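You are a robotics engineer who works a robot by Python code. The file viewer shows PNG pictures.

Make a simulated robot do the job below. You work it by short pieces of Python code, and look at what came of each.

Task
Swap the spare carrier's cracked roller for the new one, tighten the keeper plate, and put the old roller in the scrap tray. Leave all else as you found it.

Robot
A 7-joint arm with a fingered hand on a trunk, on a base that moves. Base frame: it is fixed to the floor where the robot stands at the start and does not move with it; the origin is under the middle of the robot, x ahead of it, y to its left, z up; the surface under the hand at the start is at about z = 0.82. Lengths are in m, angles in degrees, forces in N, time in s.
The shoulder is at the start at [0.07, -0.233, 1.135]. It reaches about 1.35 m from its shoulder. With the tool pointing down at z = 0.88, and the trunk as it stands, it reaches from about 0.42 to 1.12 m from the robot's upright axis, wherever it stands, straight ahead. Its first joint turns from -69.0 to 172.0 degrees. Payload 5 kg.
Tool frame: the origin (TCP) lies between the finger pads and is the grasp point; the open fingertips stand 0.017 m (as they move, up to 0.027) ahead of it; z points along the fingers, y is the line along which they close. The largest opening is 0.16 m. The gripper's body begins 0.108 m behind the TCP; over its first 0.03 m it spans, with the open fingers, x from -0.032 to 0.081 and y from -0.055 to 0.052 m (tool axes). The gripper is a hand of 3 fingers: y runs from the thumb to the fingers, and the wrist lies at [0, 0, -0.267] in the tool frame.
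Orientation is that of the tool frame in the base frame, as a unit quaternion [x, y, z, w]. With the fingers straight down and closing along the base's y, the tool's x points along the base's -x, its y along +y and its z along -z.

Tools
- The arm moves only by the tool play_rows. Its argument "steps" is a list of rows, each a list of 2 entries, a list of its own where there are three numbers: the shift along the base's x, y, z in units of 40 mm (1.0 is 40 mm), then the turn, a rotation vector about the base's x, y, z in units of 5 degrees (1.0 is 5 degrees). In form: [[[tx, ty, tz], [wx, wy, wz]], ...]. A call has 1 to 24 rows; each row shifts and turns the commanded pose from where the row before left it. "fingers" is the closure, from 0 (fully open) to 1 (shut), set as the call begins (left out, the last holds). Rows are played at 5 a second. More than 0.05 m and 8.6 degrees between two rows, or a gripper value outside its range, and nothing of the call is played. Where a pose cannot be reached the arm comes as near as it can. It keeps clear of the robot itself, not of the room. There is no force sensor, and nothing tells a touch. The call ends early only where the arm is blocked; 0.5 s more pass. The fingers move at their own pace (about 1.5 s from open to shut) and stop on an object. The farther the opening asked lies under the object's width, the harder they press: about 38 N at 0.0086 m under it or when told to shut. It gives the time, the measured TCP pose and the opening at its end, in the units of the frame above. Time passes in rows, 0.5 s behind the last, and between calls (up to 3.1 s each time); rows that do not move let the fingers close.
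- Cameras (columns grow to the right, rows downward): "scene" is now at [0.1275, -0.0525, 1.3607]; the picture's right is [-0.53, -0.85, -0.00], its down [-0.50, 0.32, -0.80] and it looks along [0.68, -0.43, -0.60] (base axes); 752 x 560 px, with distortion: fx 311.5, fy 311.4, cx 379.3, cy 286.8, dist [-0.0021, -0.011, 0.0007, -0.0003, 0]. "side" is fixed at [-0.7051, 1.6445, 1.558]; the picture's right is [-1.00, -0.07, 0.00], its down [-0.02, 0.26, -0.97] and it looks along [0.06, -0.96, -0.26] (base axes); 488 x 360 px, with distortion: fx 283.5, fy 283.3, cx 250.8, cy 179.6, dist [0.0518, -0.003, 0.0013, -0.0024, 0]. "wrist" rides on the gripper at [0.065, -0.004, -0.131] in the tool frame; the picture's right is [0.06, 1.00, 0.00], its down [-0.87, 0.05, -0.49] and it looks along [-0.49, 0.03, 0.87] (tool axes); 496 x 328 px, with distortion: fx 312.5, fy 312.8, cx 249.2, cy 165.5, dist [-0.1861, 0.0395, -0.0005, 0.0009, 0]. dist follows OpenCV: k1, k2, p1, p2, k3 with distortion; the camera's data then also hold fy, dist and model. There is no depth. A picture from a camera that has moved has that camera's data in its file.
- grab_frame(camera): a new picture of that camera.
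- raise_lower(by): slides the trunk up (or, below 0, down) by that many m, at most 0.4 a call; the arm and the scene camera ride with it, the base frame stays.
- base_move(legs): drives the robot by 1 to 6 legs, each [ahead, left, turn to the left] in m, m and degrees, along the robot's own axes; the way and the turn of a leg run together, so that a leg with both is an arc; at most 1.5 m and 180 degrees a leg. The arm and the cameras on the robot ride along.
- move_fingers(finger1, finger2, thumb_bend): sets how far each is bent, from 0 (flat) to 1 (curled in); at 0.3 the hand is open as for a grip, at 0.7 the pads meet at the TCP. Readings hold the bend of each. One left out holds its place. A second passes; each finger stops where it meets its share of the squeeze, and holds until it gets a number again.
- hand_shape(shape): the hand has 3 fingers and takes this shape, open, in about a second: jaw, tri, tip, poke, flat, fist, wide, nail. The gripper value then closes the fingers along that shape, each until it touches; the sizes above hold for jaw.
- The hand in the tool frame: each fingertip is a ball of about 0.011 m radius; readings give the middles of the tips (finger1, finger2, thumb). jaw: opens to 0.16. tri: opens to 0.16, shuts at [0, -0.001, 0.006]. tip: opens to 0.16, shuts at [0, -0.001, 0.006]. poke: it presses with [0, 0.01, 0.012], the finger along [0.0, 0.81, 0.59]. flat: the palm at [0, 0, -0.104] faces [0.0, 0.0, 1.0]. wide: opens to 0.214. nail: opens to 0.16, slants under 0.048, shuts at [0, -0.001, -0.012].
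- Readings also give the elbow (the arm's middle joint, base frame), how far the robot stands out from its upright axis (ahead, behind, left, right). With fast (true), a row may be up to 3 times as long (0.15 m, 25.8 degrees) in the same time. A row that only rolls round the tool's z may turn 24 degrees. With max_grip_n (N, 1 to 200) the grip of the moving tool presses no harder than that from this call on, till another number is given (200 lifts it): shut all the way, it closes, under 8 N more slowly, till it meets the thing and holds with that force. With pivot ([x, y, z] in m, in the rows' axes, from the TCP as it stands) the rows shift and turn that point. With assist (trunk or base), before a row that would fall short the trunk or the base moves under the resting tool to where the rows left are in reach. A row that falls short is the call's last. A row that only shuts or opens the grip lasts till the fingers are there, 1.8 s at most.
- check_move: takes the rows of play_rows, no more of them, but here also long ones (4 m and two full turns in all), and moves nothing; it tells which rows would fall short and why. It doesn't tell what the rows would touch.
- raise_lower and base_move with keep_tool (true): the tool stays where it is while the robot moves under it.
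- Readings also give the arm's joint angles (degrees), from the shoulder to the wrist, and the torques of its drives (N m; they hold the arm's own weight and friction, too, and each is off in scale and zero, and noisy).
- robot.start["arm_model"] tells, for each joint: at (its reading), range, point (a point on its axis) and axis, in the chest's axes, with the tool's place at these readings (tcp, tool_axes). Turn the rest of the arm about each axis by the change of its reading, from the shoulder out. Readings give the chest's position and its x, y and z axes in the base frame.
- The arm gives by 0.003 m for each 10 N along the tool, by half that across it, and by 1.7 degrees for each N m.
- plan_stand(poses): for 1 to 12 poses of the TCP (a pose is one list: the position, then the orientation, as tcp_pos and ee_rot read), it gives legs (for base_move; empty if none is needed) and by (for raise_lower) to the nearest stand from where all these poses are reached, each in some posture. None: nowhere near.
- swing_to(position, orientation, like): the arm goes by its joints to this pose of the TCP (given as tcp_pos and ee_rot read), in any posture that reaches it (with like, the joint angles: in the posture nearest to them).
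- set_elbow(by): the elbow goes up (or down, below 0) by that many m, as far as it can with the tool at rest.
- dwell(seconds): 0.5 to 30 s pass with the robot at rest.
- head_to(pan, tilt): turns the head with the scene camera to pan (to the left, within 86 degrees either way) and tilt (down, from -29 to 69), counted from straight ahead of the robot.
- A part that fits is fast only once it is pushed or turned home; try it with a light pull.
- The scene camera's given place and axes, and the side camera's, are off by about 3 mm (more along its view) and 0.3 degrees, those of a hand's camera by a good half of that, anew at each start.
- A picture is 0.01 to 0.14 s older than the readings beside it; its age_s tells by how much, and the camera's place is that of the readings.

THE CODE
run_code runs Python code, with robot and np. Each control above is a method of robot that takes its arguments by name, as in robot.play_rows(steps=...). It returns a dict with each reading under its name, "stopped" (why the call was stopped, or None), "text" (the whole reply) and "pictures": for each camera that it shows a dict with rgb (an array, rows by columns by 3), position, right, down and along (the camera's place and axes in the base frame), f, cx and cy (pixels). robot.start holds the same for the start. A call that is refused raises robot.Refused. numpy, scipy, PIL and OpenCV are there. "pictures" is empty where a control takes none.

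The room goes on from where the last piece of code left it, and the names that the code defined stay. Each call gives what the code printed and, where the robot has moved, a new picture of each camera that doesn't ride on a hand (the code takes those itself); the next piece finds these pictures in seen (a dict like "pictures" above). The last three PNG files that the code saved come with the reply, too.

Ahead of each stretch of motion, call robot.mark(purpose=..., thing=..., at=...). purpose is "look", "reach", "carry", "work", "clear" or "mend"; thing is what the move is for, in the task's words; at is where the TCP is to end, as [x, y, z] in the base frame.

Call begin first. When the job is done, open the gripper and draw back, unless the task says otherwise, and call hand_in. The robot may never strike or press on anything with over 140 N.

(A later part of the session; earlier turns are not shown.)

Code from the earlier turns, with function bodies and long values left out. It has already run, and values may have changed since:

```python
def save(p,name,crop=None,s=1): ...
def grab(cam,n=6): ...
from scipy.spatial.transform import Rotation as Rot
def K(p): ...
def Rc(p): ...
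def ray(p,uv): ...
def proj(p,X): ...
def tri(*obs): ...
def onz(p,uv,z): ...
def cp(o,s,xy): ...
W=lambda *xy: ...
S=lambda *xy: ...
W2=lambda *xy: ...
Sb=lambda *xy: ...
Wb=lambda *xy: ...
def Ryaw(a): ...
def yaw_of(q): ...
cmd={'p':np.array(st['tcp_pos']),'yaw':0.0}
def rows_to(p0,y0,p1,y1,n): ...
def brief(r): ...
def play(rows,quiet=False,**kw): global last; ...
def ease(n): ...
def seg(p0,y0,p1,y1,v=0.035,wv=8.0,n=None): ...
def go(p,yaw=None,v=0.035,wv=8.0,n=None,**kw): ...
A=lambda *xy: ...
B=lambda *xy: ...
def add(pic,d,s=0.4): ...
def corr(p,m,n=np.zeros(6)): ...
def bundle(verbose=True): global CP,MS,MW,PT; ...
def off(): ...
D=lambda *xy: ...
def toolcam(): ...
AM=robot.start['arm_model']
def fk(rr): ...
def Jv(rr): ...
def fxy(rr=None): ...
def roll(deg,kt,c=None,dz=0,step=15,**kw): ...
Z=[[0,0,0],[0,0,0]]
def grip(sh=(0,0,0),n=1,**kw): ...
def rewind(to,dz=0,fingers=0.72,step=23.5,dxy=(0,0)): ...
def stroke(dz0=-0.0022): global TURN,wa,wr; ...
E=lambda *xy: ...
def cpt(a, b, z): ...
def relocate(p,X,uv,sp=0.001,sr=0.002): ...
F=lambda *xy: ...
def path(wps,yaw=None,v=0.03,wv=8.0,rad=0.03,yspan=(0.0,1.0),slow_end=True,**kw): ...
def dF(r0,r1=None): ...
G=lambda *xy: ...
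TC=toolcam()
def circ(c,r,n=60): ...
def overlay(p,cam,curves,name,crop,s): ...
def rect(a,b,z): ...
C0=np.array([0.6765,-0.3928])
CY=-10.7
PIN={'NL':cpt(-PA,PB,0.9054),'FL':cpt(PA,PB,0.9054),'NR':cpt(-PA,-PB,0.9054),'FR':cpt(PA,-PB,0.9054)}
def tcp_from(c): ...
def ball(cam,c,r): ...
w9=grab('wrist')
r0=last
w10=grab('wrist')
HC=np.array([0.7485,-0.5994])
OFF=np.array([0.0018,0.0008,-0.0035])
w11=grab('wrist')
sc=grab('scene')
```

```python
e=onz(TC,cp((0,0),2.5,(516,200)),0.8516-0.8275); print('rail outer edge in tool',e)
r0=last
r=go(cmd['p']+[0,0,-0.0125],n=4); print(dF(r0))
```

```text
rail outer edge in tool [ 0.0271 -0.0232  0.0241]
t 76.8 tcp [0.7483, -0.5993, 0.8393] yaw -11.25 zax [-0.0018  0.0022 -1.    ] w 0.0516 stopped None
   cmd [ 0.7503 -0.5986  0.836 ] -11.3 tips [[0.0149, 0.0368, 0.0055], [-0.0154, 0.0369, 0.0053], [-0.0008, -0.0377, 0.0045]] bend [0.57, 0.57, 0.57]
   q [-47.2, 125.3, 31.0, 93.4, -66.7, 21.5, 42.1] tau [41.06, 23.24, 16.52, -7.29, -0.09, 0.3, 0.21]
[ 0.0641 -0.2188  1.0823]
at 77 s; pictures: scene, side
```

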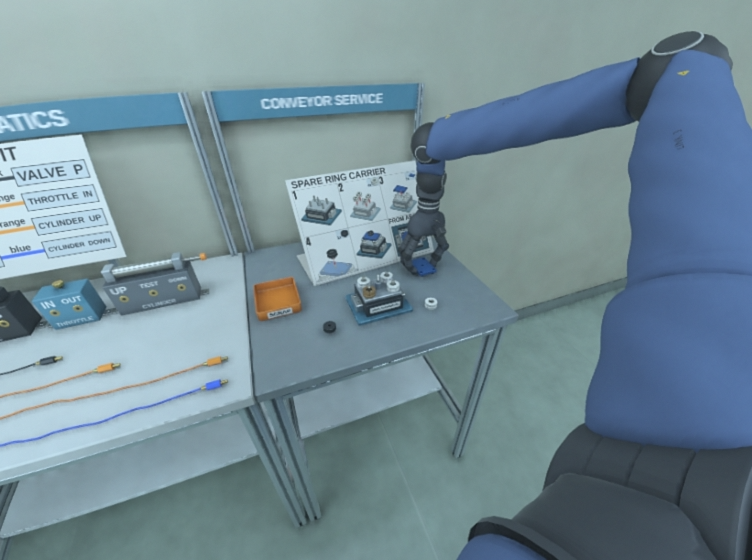

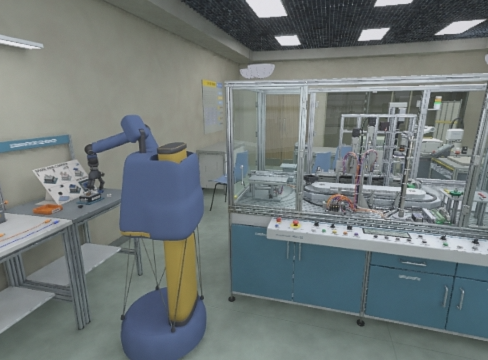

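```python
r=go(cmd['p']+[0,0,-0.0012],n=1); print(dF(r0))
w12=grab('wrist'); save(w12,'a.png',(130,20,370,230),5)
```

```text
t 77.3 tcp [0.7484, -0.5992, 0.8389] yaw -11.25 zax [ 0.0004  0.004  -1.    ] w 0.0519 stopped None
   cmd [ 0.7503 -0.5986  0.8348] -11.3 tips [[0.0149, 0.0368, 0.0055], [-0.0154, 0.0369, 0.0053], [-0.0008, -0.0377, 0.0045]] bend [0.57, 0.57, 0.57]
   q [-47.3, 125.3, 31.0, 93.4, -66.6, 21.5, 42.1] tau [40.26, 22.52, 15.26, -7.35, -0.21, 0.11, 0.15]
[0.0614 0.7104 2.594 ]
at 77 s; pictures: scene, side, a.png
```

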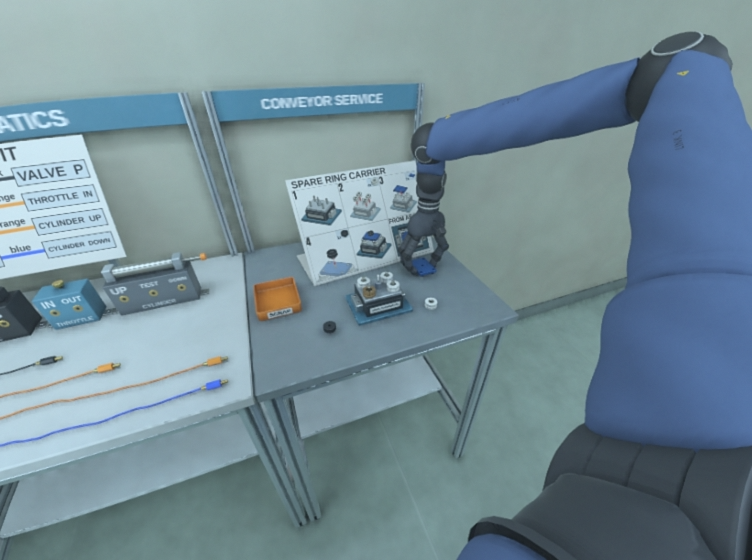

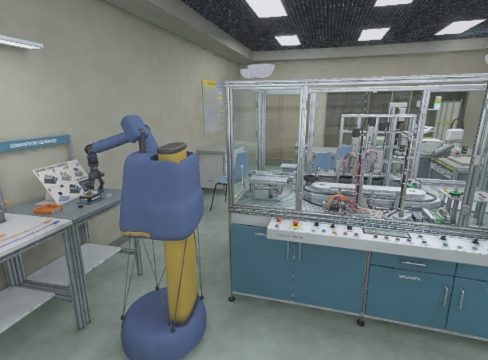

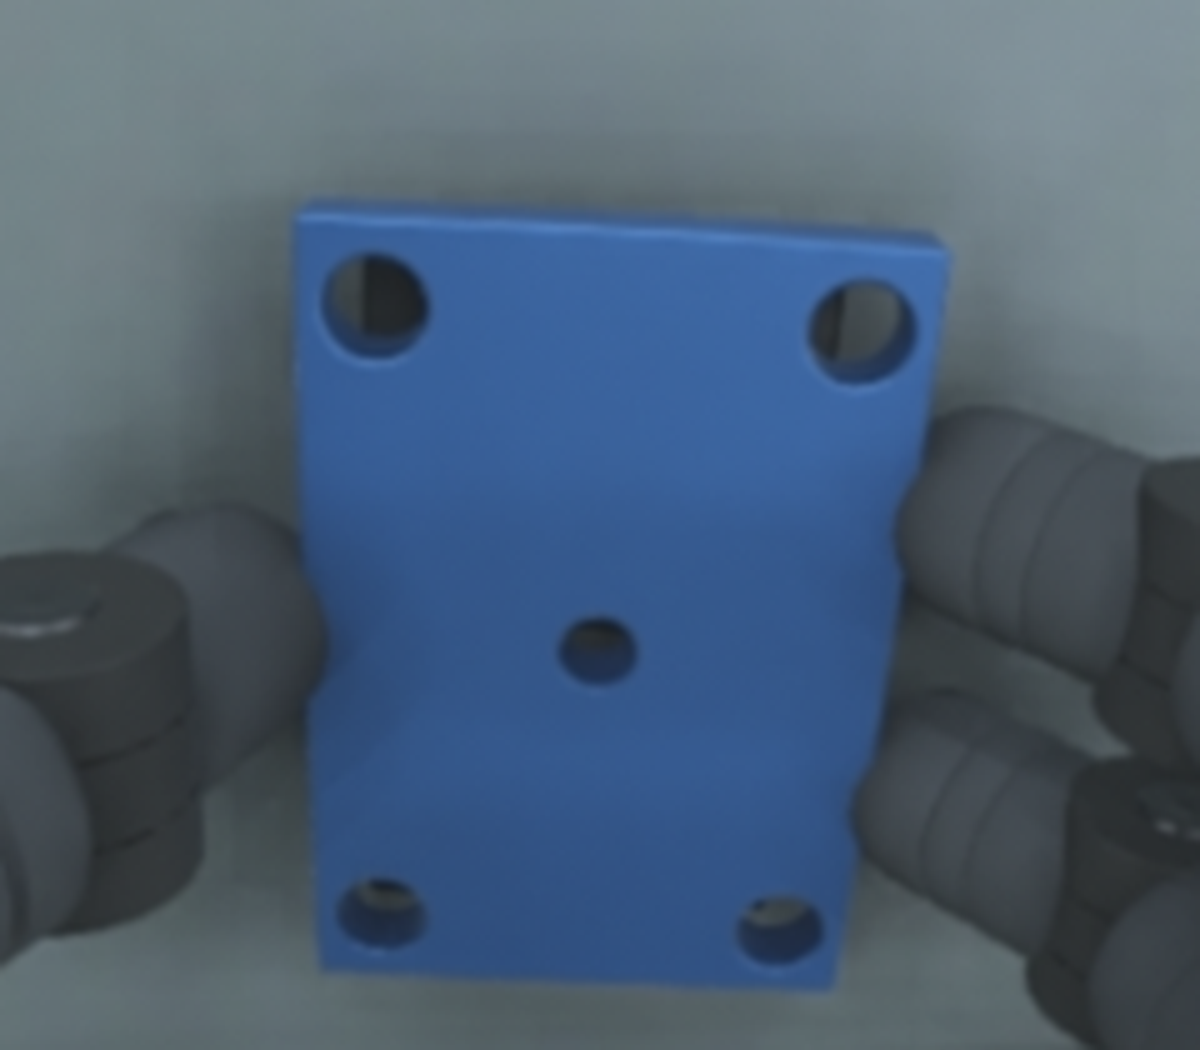

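```python
robot.mark(purpose='clear',thing='keeper plate',at=[0.7485,-0.5994,0.89])
r=play([Z],fingers=0.58)
w13=grab('wrist'); save(w13,'b.png',(130,20,370,230),4)
HREL=dict(last); HCMD=cmd['p'].copy()
NL=PIN['NL'][:2]; RY=CY+141
robot.mark(purpose='reach',thing='cracked roller',at=[float(NL[0]),float(NL[1]),0.897])
r=path([[HC[0],HC[1],0.96],[NL[0],NL[1],0.96],[NL[0],NL[1],0.928]],yaw=RY,rad=0.06,yspan=(0.14,0.93),v=0.035,wv=13)
w14=grab('wrist'); save(w14,'a.png',None,2.5)
```

```text
t 78.8 tcp [0.7483, -0.5997, 0.8392] yaw -11.14 zax [ 0.0004  0.004  -1.    ] w 0.0703 stopped None
   cmd [ 0.7503 -0.5986  0.8348] -11.3 tips [[0.0141, 0.0472, 0.0059], [-0.015, 0.0463, 0.0067], [-0.0001, -0.0453, 0.0039]] bend [0.52, 0.52, 0.53]
   q [-47.3, 125.2, 31.0, 93.3, -66.6, 21.6, 42.0] tau [39.26, 22.48, 15.51, -6.4, 0.07, 0.31, 0.17]
t 82.5 tcp [0.6629, -0.3567, 0.9276] yaw 130.35 zax [ 0.0001 -0.0045 -1.    ] w 0.0666 stopped None
   cmd [ 0.6634 -0.3564  0.9245] 130.3 tips [[0.0151, 0.0432, 0.0065], [-0.0149, 0.0438, 0.0068], [-0.0001, -0.0453, 0.0039]] bend [0.53, 0.53, 0.53]
   q [-35.8, 136.9, 32.5, 118.7, -60.1, 24.8, -67.4] tau [37.98, 17.41, 14.26, -7.87, -0.13, 0.28, 0.21]
at 82 s; pictures: scene, side, b.png, a.png
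```

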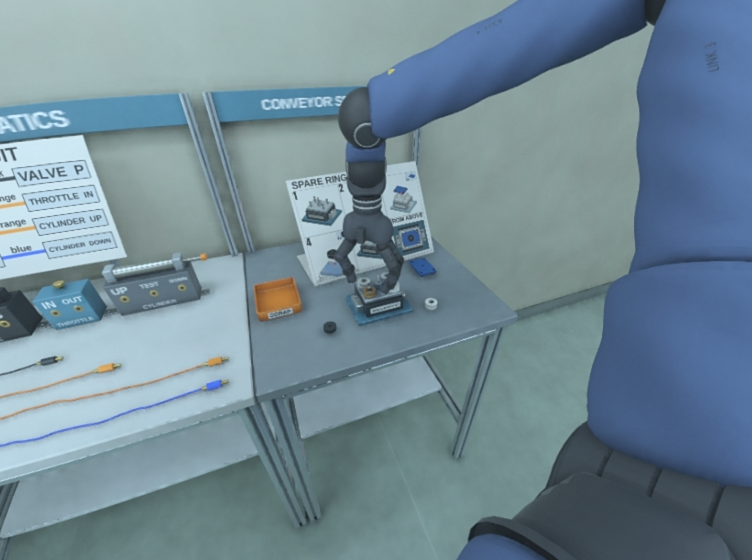

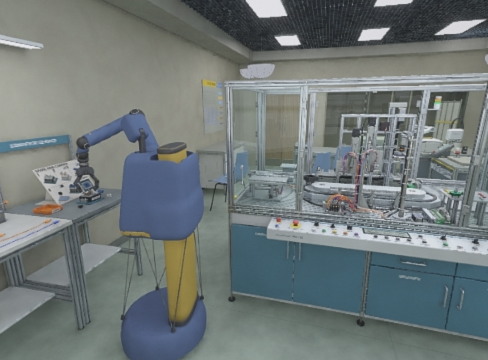

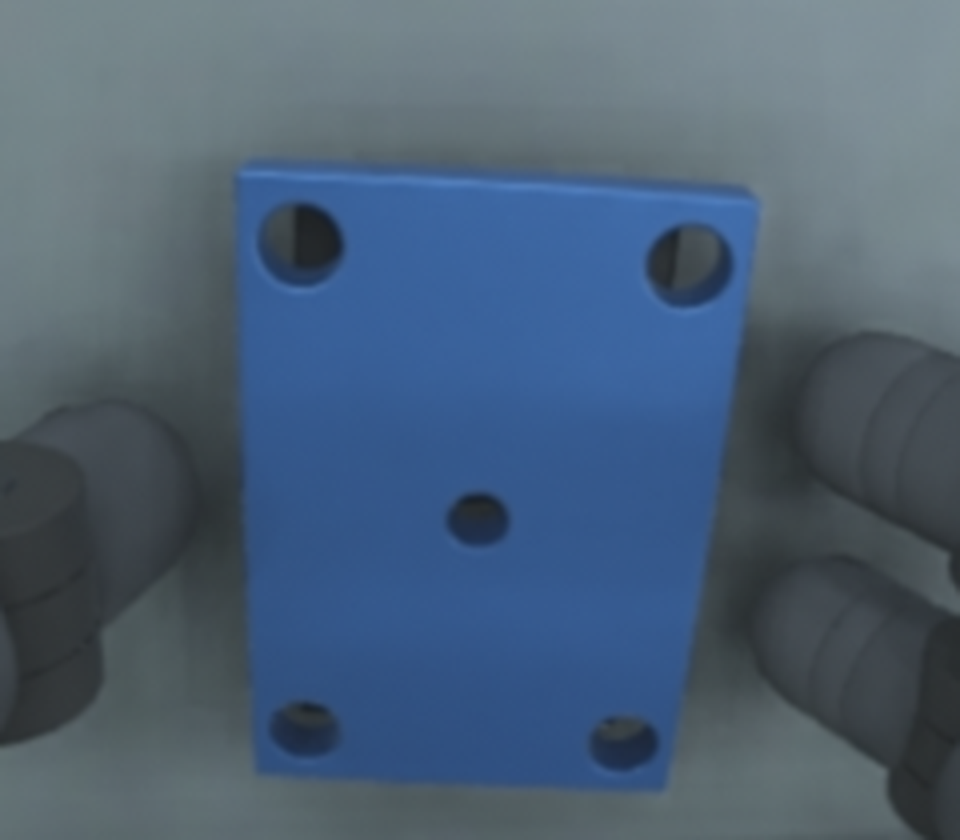

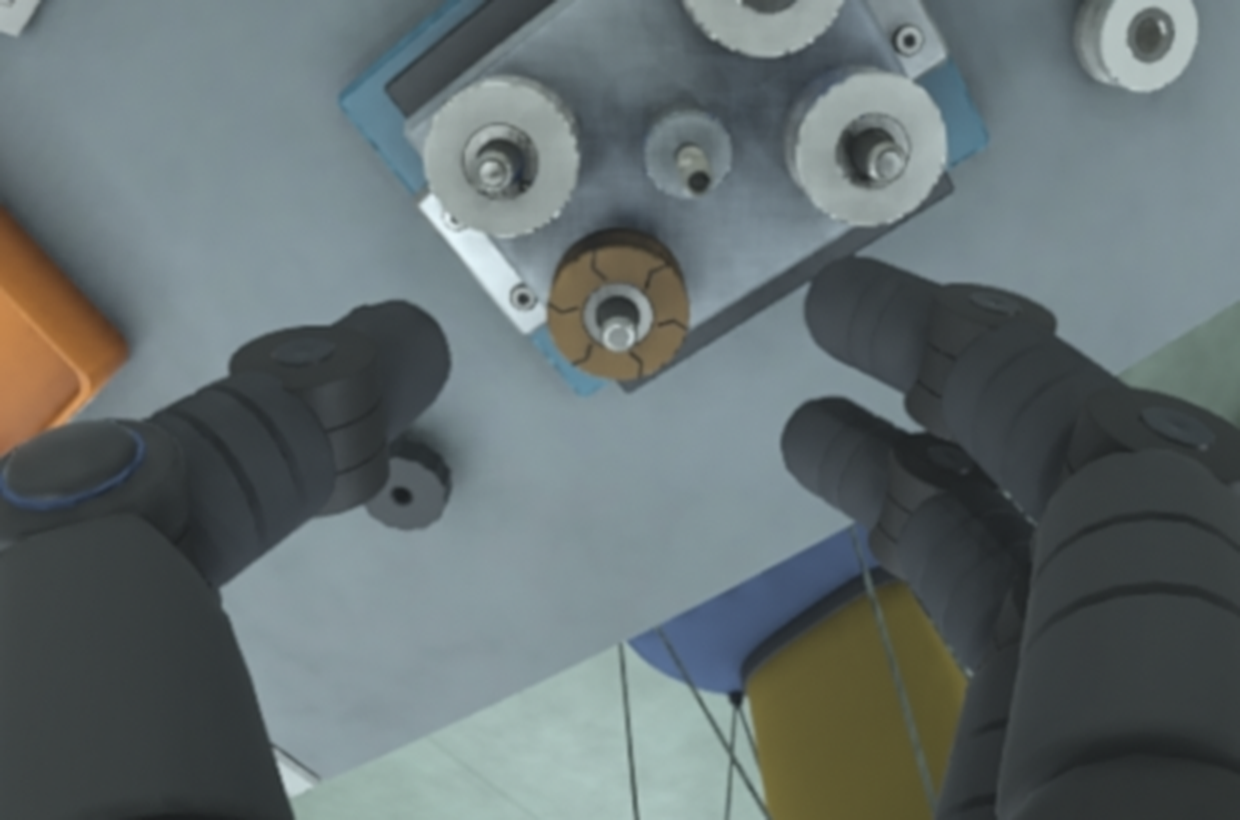

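```python
save(w14,'a.png',(160,0,390,170),5.5)
```

```text
at 82 s; pictures: a.png
```

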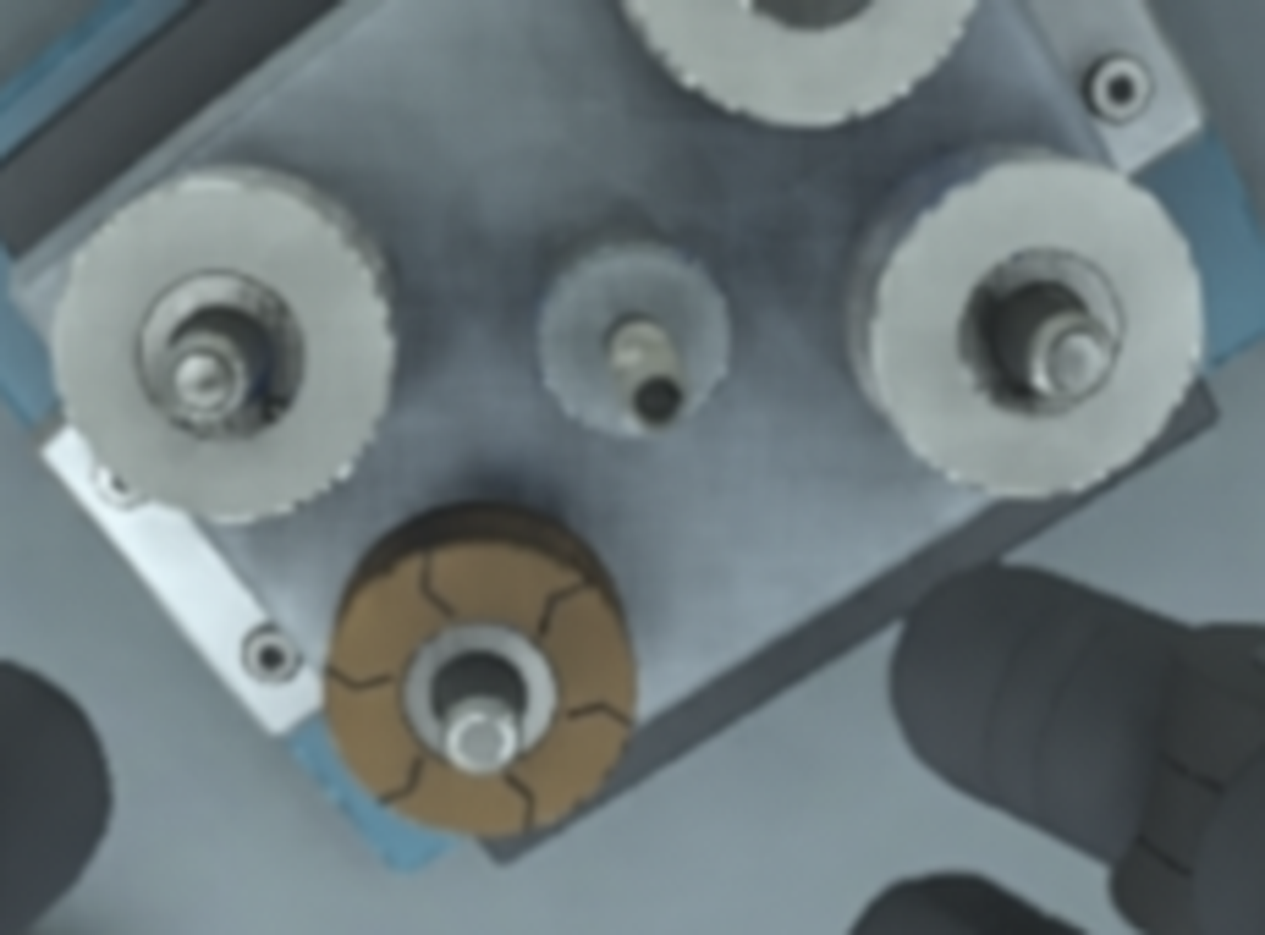

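```python
Hh=lambda *xy:cp((160,0),5.5,xy)
STUD=np.r_[C0,0.9188]
c14,t14,R14=relocate(w14,[PIN['NL'],PIN['FL'],PIN['NR'],STUD],[Hh(480,742),Hh(202,381),Hh(1072,360),Hh(657,402)])
def z_on_axis(c,uv,xy):
    o,d=ray(c,uv); t=((np.array(xy)-o[:2])@d[:2])/(d[:2]@d[:2]); return o+t*d
print('brown',z_on_axis(c14,Hh(480,691),NL),'FL',z_on_axis(c14,Hh(221,354),PIN['FL'][:2]),'NR',z_on_axis(c14,Hh(1041,331),PIN['NR'][:2]),'boss',z_on_axis(c14,Hh(634,344),C0))
for nm,a,b,z in (('brown',(324,690),(636,690),0.892),('FL',(54,354),(390,354),0.894),('boss',(540,344),(729,344),0.895),('bore',(433,692),(527,692),0.892)):
    print(nm,np.linalg.norm(onz(c14,Hh(*a),z)-onz(c14,Hh(*b),z)))
print('new',onz(c14,cp((0,0),2.5,(1150,34)),0.835), 'knob',onz(c14,cp((0,0),2.5,(402,496)),0.839))
cur=[(circ(np.r_[NL,z],0.016),col) for z,col in((0.893,(255,0,0)),(0.879,(255,255,0)))]+[(circ(np.r_[PIN['NR'][:2],z],0.016),col) for z,col in((0.893,(255,0,0)),(0.879,(255,255,0)))]
overlay(w14,c14,cur,'a.png',(200,10,390,170),6.5)
```

```text
shift [ 0.0002  0.0012 -0.0008  0.0006  0.0004  0.0012] res [ 0.3 -0.1 -0.   0.4  0.1  0.2 -0.3 -0.4] tcp [ 0.661  -0.3578  0.9259] yaw 130.45 z [-0.0008 -0.0026 -1.    ]
brown [ 0.6618 -0.3571  0.8927] FL [ 0.7034 -0.3651  0.8928] NR [ 0.6499 -0.4212  0.8944] boss [ 0.6765 -0.3929  0.8959]
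brown 0.03217091240837655
FL 0.03185069007032245
boss 0.01759802043914651
bore 0.009685256132740221
new [ 0.5982 -0.5107  0.835 ] knob [ 0.6545 -0.241   0.839 ]
at 82 s; pictures: a.png
```

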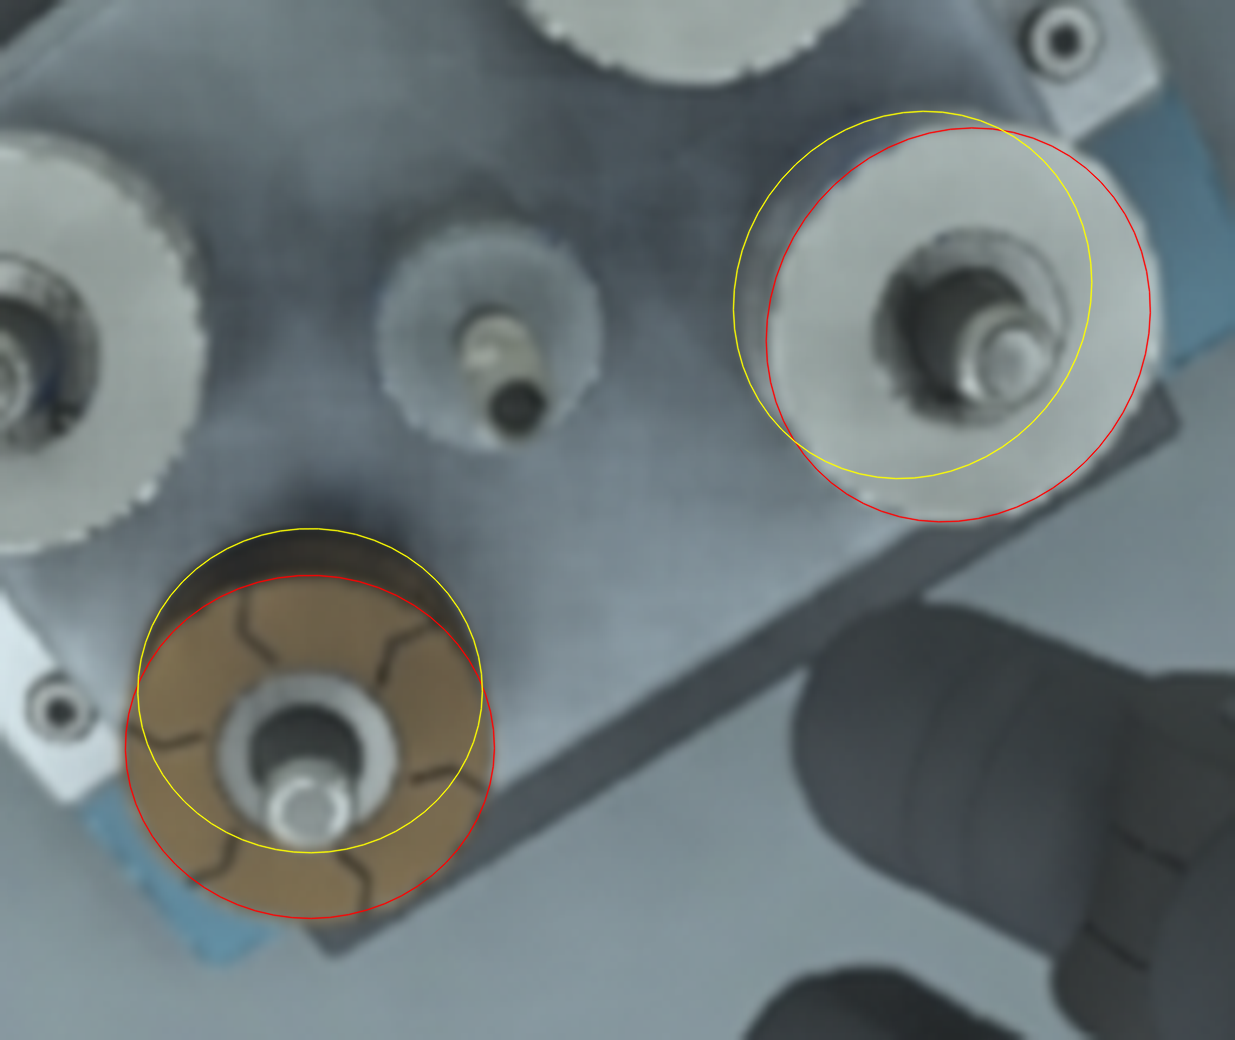

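```python
r0=last
d=np.r_[NL,0.8967]-t14
rows=[[np.array([d[0]*a,d[1]*a,d[2]*b])/0.04,[0,0,0]] for a,b in ((0.5,0.08),(0.5,0.17),(0,0.25),(0,0.25),(0,0.17),(0,0.08))]
r=play(rows,fingers=0.74); print(dF(r0))
w15=grab('wrist'); save(w15,'a.png',(130,0,400,220),4.5)
```

```text
t 83.9 tcp [0.6635, -0.3567, 0.8981] yaw 130.20 zax [-0.0008 -0.0018 -1.    ] w 0.0425 stopped None
   cmd [ 0.6641 -0.3559  0.8953] 130.3 tips [[0.0149, 0.0309, 0.006], [-0.0153, 0.0312, 0.0057], [-0.0003, -0.0333, 0.0041]] bend [0.6, 0.6, 0.59]
   q [-38.4, 136.6, 32.5, 118.9, -58.9, 22.3, -66.9] tau [38.49, 17.48, 14.17, -7.78, -0.08, 0.11, 0.16]
[-0.37    0.1239 -0.2925]
at 84 s; pictures: scene, side, a.png
```

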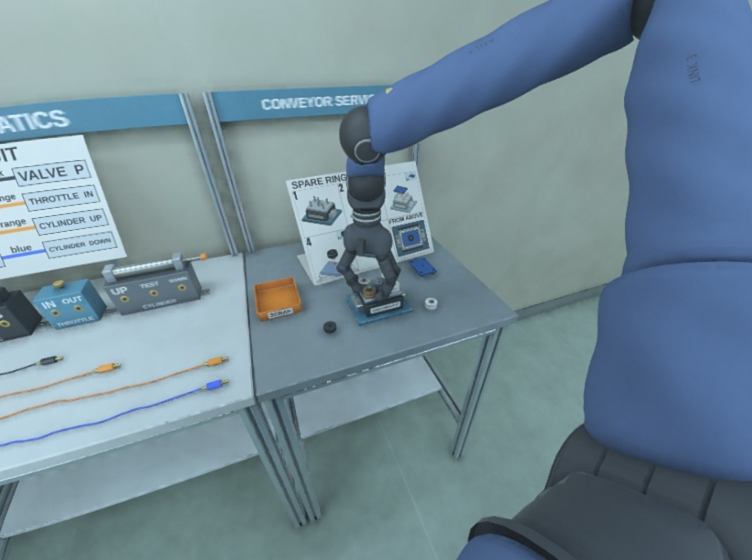

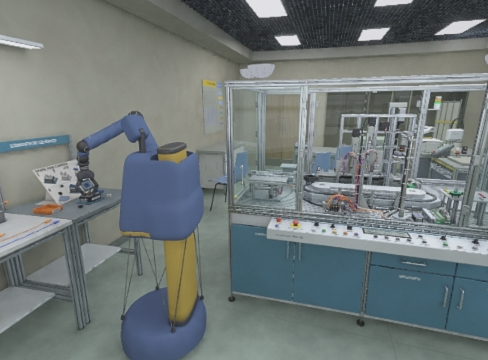

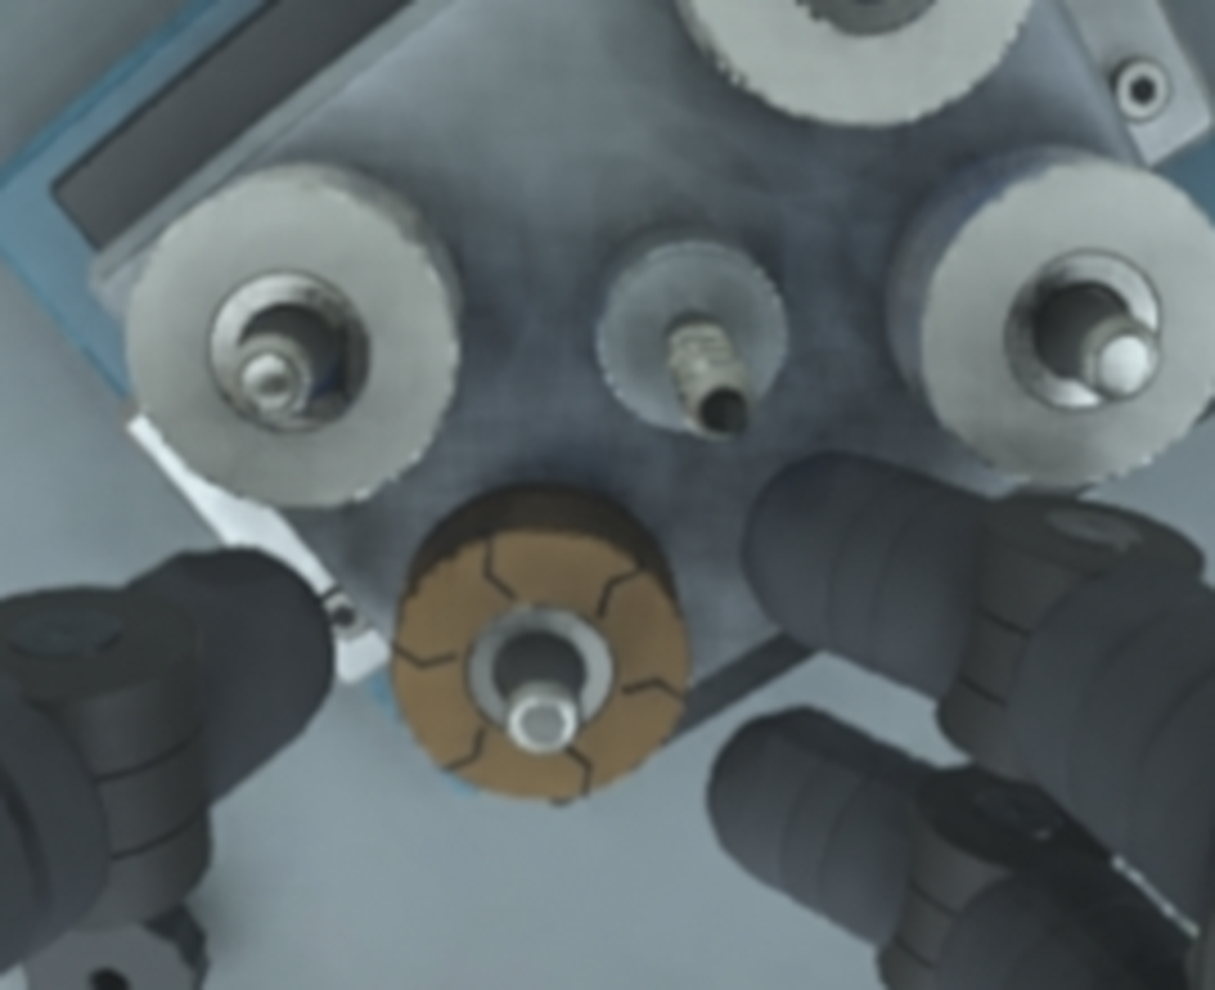

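```python
I_=lambda *xy:cp((130,0),4.5,xy)
c15,t15,R15=relocate(w15,[PIN['NL'],PIN['FL'],PIN['NR'],STUD],[I_(541,721),I_(268,381),I_(1124,362),I_(722,411)])
print('err',np.r_[NL,0.8965]-t15)
r0=last
r=grip(sh=np.clip(np.r_[NL,0.8965]-t15,-0.001,0.001),max_grip_n=14); print(dF(r0))
w16=grab('wrist'); save(w16,'a.png',(130,0,400,220),4.5)
```

```text
shift [-0.0001  0.002  -0.0008  0.0026  0.001   0.0027] res [ 0.4  0.5  0.   0.3 -0.2  0.1 -0.3 -0.7] tcp [ 0.662  -0.3568  0.8973] yaw 130.44 z [-0.0013 -0.0008 -1.    ]
err [-0.0004 -0.0004 -0.0008]
t 85.6 tcp [0.6616, -0.3562, 0.8992] yaw 130.20 zax [-0.0008 -0.0018 -1.    ] w 0.0248 stopped None
   cmd [ 0.6637 -0.3563  0.8945] 130.3 tips [[0.0148, 0.0191, 0.0063], [-0.015, 0.019, 0.0063], [0.0005, -0.0266, 0.0031]] bend [0.66, 0.66, 0.62]
   q [-38.3, 136.6, 32.5, 119.0, -59.0, 22.3, -66.9] tau [37.83, 16.76, 13.9, -7.92, 0.15, 0.09, 0.18]
[-0.5212 -0.3391  1.4282]
at 86 s; pictures: scene, side, a.png
```

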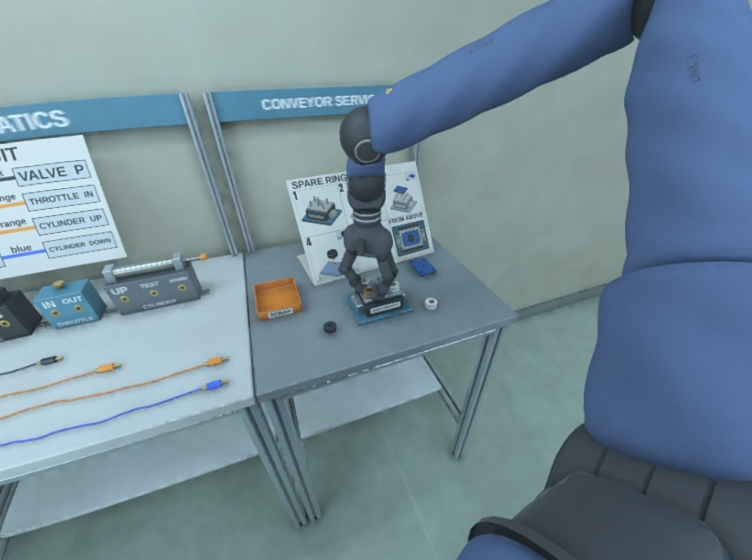

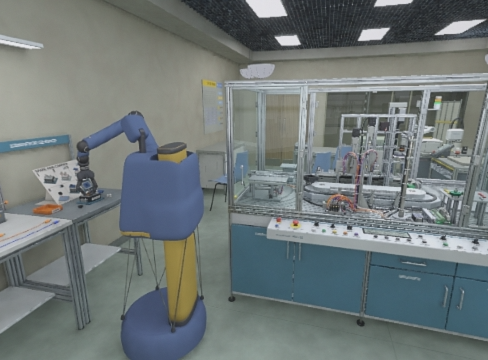

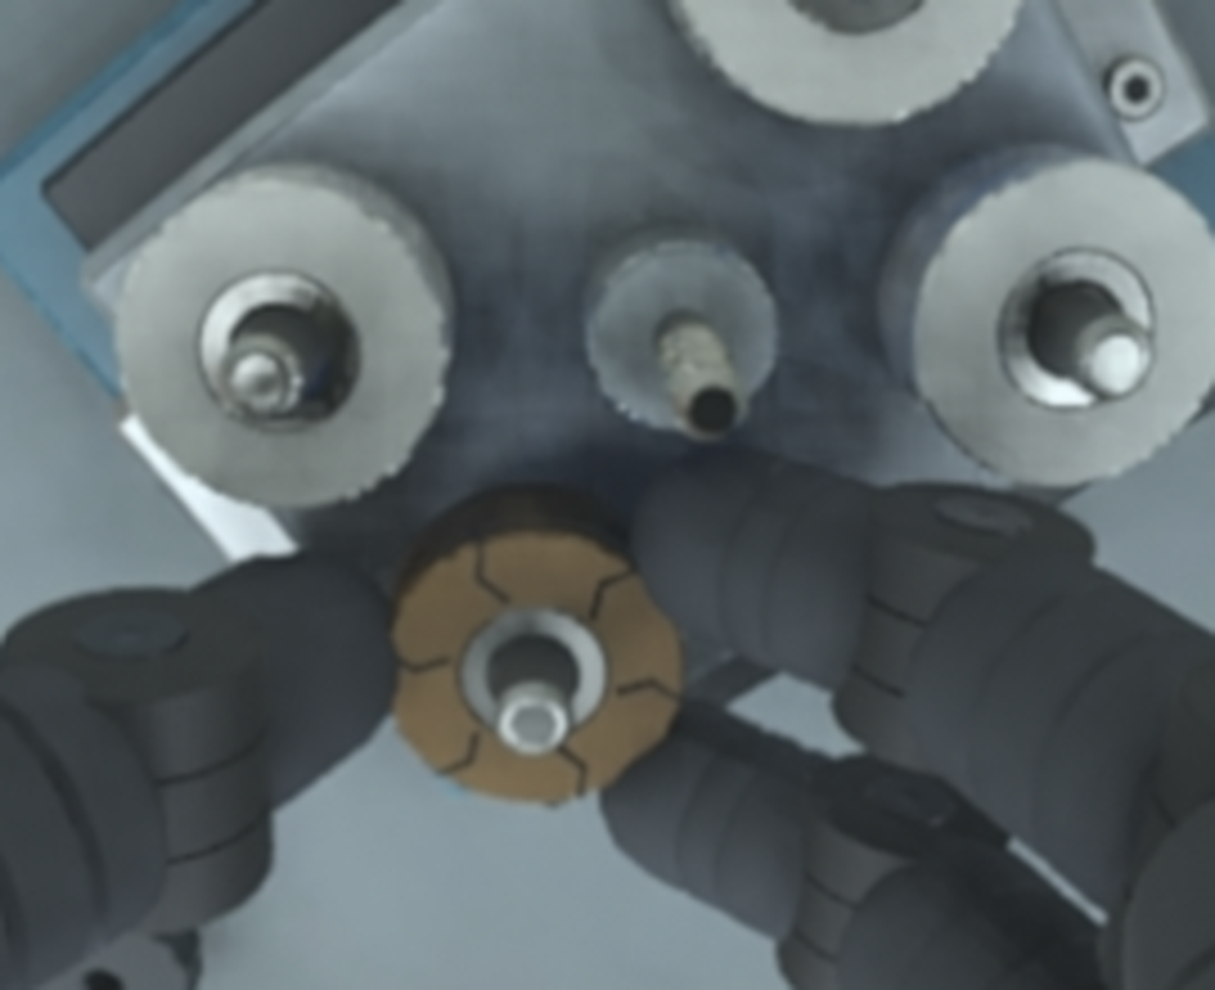

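```python
OLDGRIP=dict(last); OLDCMD=cmd['p'].copy()
robot.mark(purpose='carry',thing='old cracked roller',at=[0.832,-0.17,0.841])
r0=last
r=play([[[0,0,d/0.04],[0,0,0]] for d in (0.002,0.005,0.007,0.008,0.009,0.007)]); print(dF(r0))
w17=grab('wrist'); save(w17,'a.png',None,2.5)
sc2=grab('scene'); save(sc2,'b.png',(245,250,415,345),7)
```

```text
t 87.3 tcp [0.6621, -0.3564, 0.9368] yaw 130.20 zax [ 0. -0. -1.] w 0.0232 stopped None
   cmd [ 0.6637 -0.3563  0.9325] 130.3 tips [[0.0148, 0.0191, 0.0063], [-0.0153, 0.0174, 0.0063], [-0.0003, -0.0263, 0.0041]] bend [0.66, 0.66, 0.63]
   q [-35.1, 137.0, 32.7, 118.5, -60.5, 25.7, -67.5] tau [37.61, 18.15, 13.85, -8.52, -0.25, 0.25, 0.17]
[ 0.6329  0.6549 -0.7593]
at 87 s; pictures: scene, side, a.png, b.png
```

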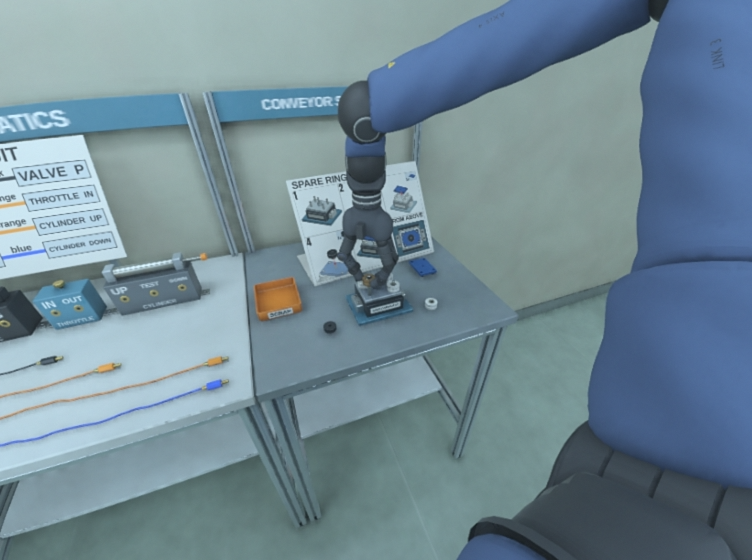

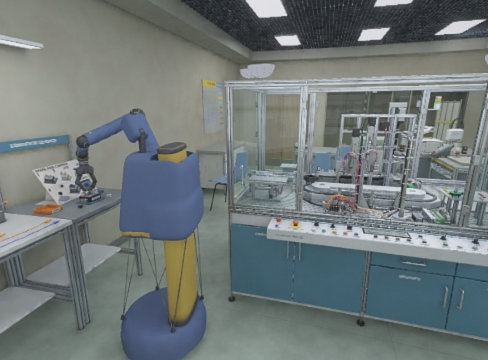

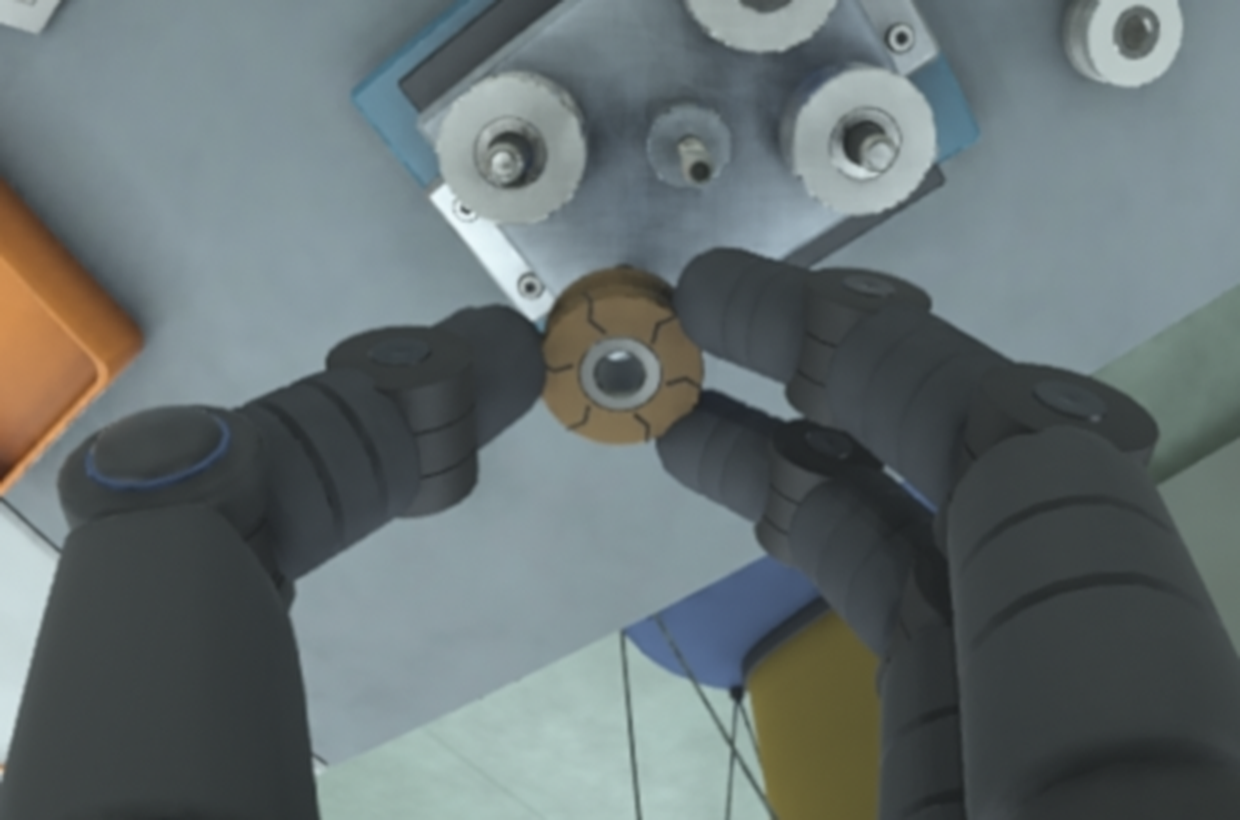

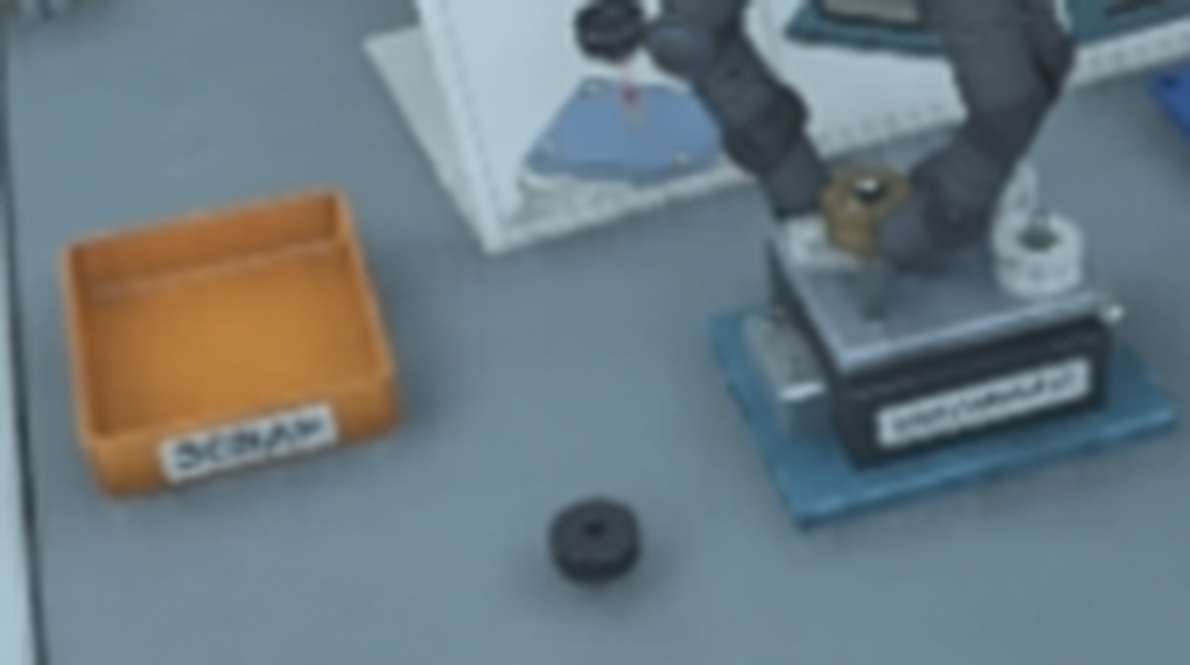

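```python
cs=corr(sc2,MS); T_=lambda *xy:cp((245,250),7,xy); c17=corr(w17,MW)
X,e=tri((cs,T_(388,374)),(c17,cp((0,0),2.5,(103,382)))); print('NR rim',X,e)
print(tri((cs,T_(338,193)),(CP['w0'],Wb(800,592))),tri((cs,T_(65,247)),(CP['w0'],Wb(932,614))))
TR=[onz(cs,T_(*u),0.847) for u in((388,374),(338,193),(65,247),(88,442))]; print(np.array(TR),np.mean(TR,0))
print('bottom corner',onz(c17,cp((0,0),2.5,(143,342)),0.821))
print(robot.check_move(steps=[[list((np.array([0.825,-0.168,0.937])+OFF-cmd['p'])/0.04),[0,0,-51/5]],[[0,0,-0.097/0.04],[0,0,0]]])['text'])
```

```text
NR rim [ 0.7586 -0.207   0.8523] [0.0011, 0.0011]
(array([ 0.8817, -0.2324,  0.8504]), [0.0002, 0.0002]) (array([ 0.9009, -0.1281,  0.8514]), [0.0005, 0.0005])
[[ 0.7636 -0.209   0.847 ]
 [ 0.8863 -0.2336  0.847 ]
 [ 0.9085 -0.1286  0.847 ]
 [ 0.7846 -0.1051  0.847 ]] [ 0.8357 -0.1691  0.847 ]
bottom corner [ 0.7614 -0.2047  0.821 ]
would fall short: row 1, 2 (row 1: joint 1, 2, 5 at its end (1 is at the shoulder); short by 0.027 m and 5.0 degrees; another posture of the arm reaches the last pose; with assist the robot looks for a place from which the rows are in reach)
fingertips at the last pose, as now bent (base frame): [[0.804, -0.179, 0.834], [0.81, -0.15, 0.834], [0.851, -0.173, 0.835]]
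at 87 s; pictures: scene, side
```

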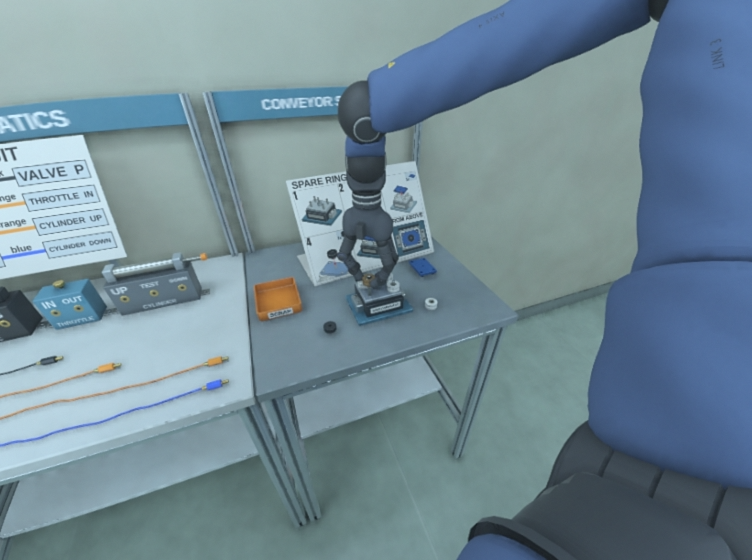

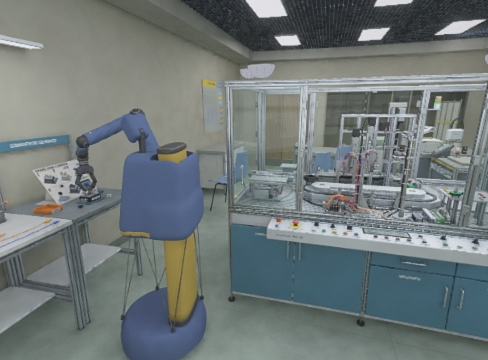

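```python
from scipy.optimize import minimize
RNG=np.array(AM['range']); TA=np.array(AM['tool_axes']).T
def fkq(q,dz=0,rr=None):
    rr=rr or last
    d={'joint angles':q,'chest axes':rr['chest axes'],'chest position':np.array(rr['chest position'])+[0,0,dz]}
    ax,pt,tcp,Ts=fk(d); return tcp,Ts[-1][0]@TA,pt
def best(p,R,dz=0,q0=None):
    q0=np.array(q0 if q0 is not None else last['joint angles'],float)
    def con(x):
        t,Rt,_=fkq(x[:7],dz); return np.r_[(t-p)*100,Rot.from_matrix(Rt@R.T).as_rotvec()*30]
    s=minimize(lambda x:-x[7]+1e-4*np.sum((x[:7]-q0)**2),np.r_[q0,0],constraints=[{'type':'eq','fun':con},{'type':'ineq','fun':lambda x:np.r_[x[:7]-RNG[:,0]-x[7],RNG[:,1]-x[:7]-x[7]]}],method='SLSQP',options={'maxiter':200})
    return s.x.round(1),round(float(np.abs(con(s.x)).max()),3)
TCN=np.array([0.830,-0.168])
for dz in (0,-0.05,-0.1,-0.15,-0.2,0.1):
    print(dz,[best(np.r_[TCN,z],Ryaw(79).as_matrix(),dz) for z in (0.84,0.92)])
for lean in (5,10,15):
    print('lean',lean,[best(np.r_[TCN,z],(Rot.from_euler('y',-lean,degrees=True)*Ryaw(79)).as_matrix(),0) for z in (0.84,0.92)])
for xy in ((0.80,-0.175),(0.81,-0.18),(0.82,-0.185)):
    print(xy,[best(np.r_[xy,z],Ryaw(79).as_matrix(),0) for z in (0.84,0.92)])
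```

```text
0 [(array([-69.4, 150.4,  64.5,  92.7, -74.2,  17. , -17.4,  -3.4]), 0.0), (array([-68.5, 149.5,  72.9,  90.9, -83.8,  18.3, -20.3,  -2.5]), 0.0)]
-0.05 [(array([-68.7, 149.7,  69.6,  91.8, -80.1,  17.9, -19.1,  -2.7]), 0.0), (array([-65.8, 150. ,  74.2,  89.4, -87. ,  20.8, -21.9,  -3. ]), 0.0)]
-0.1 [(array([-68.5, 149.5,  75.1,  90.2, -86.4,  18.4, -21.2,  -2.5]), 0.0), (array([-61.4, 151.2,  72.4,  87.7, -88.2,  24.9, -23.6,  -4.2]), 0.0)]
-0.15 [(array([-64. , 150.5,  73.5,  88.8, -87.5,  22.5, -22.5,  -3.5]), 0.0), (array([-57.2, 152.7,  70.6,  85.2, -89.7,  28.9, -26. ,  -5.7]), 0.0)]
-0.2 [(array([-59.7, 151.8,  71.7,  86.8, -88.8,  26.5, -24.4,  -4.8]), 0.0), (array([-53.2, 154.6,  68.6,  82. , -91.6,  32.8, -29.2,  -7.6]), 0.0)]
0.1 [(array([-71.9, 152.9,  55.4,  92.6, -63.2,  14.8, -14.8,  -5.9]), 0.0), (array([-69.8, 150.8,  62.6,  92.9, -71.9,  16.6, -16.8,  -3.8]), 0.0)]
lean 5 [(array([-68. , 149. ,  63.3,  97.2, -70.6,  12.2, -14.1,  -2. ]), 0.0), (array([-66.9, 147.9,  71.4,  95.6, -79.8,  14.3, -16.7,  -0.9]), 0.0)]
lean 10 [(array([-66.8, 147.8,  62. , 101.2, -67.5,   6.9, -11.3,  -0.8]), 0.0), (array([-65.5, 146.5,  70. , 100. , -76.2,   9.8, -13.5,   0.5]), 0.0)]
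lean 15 [(array([-65.7, 146.7,  60.8, 105. , -64.8,   1.4,  -8.9,   0.3]), 0.0), (array([-64.2, 145.2,  68.6, 104. , -73.2,   4.9, -10.7,   1.8]), 0.0)]
(0.8, -0.175) [(array([-67.5, 148.5,  62.8,  98.1, -72.5,  16.7, -14.3,  -1.5]), 0.0), (array([-66.4, 147.4,  71. ,  96.6, -81.9,  18.9, -17. ,  -0.4]), 0.0)]
(0.81, -0.18) [(array([-67.7, 148.7,  62.6,  96.5, -72.6,  17. , -15.7,  -1.7]), 0.0), (array([-66.6, 147.6,  70.8,  94.9, -82.1,  18.9, -18.5,  -0.6]), 0.0)]
(0.82, -0.185) [(array([-67.9, 148.9,  62.5,  94.9, -72.8,  17.4, -17.1,  -1.9]), 0.0), (array([-66.9, 147.9,  70.6,  93.2, -82.3,  19. , -20. ,  -0.9]), 0.0)]
at 87 s; pictures: none, as the robot has not moved
```

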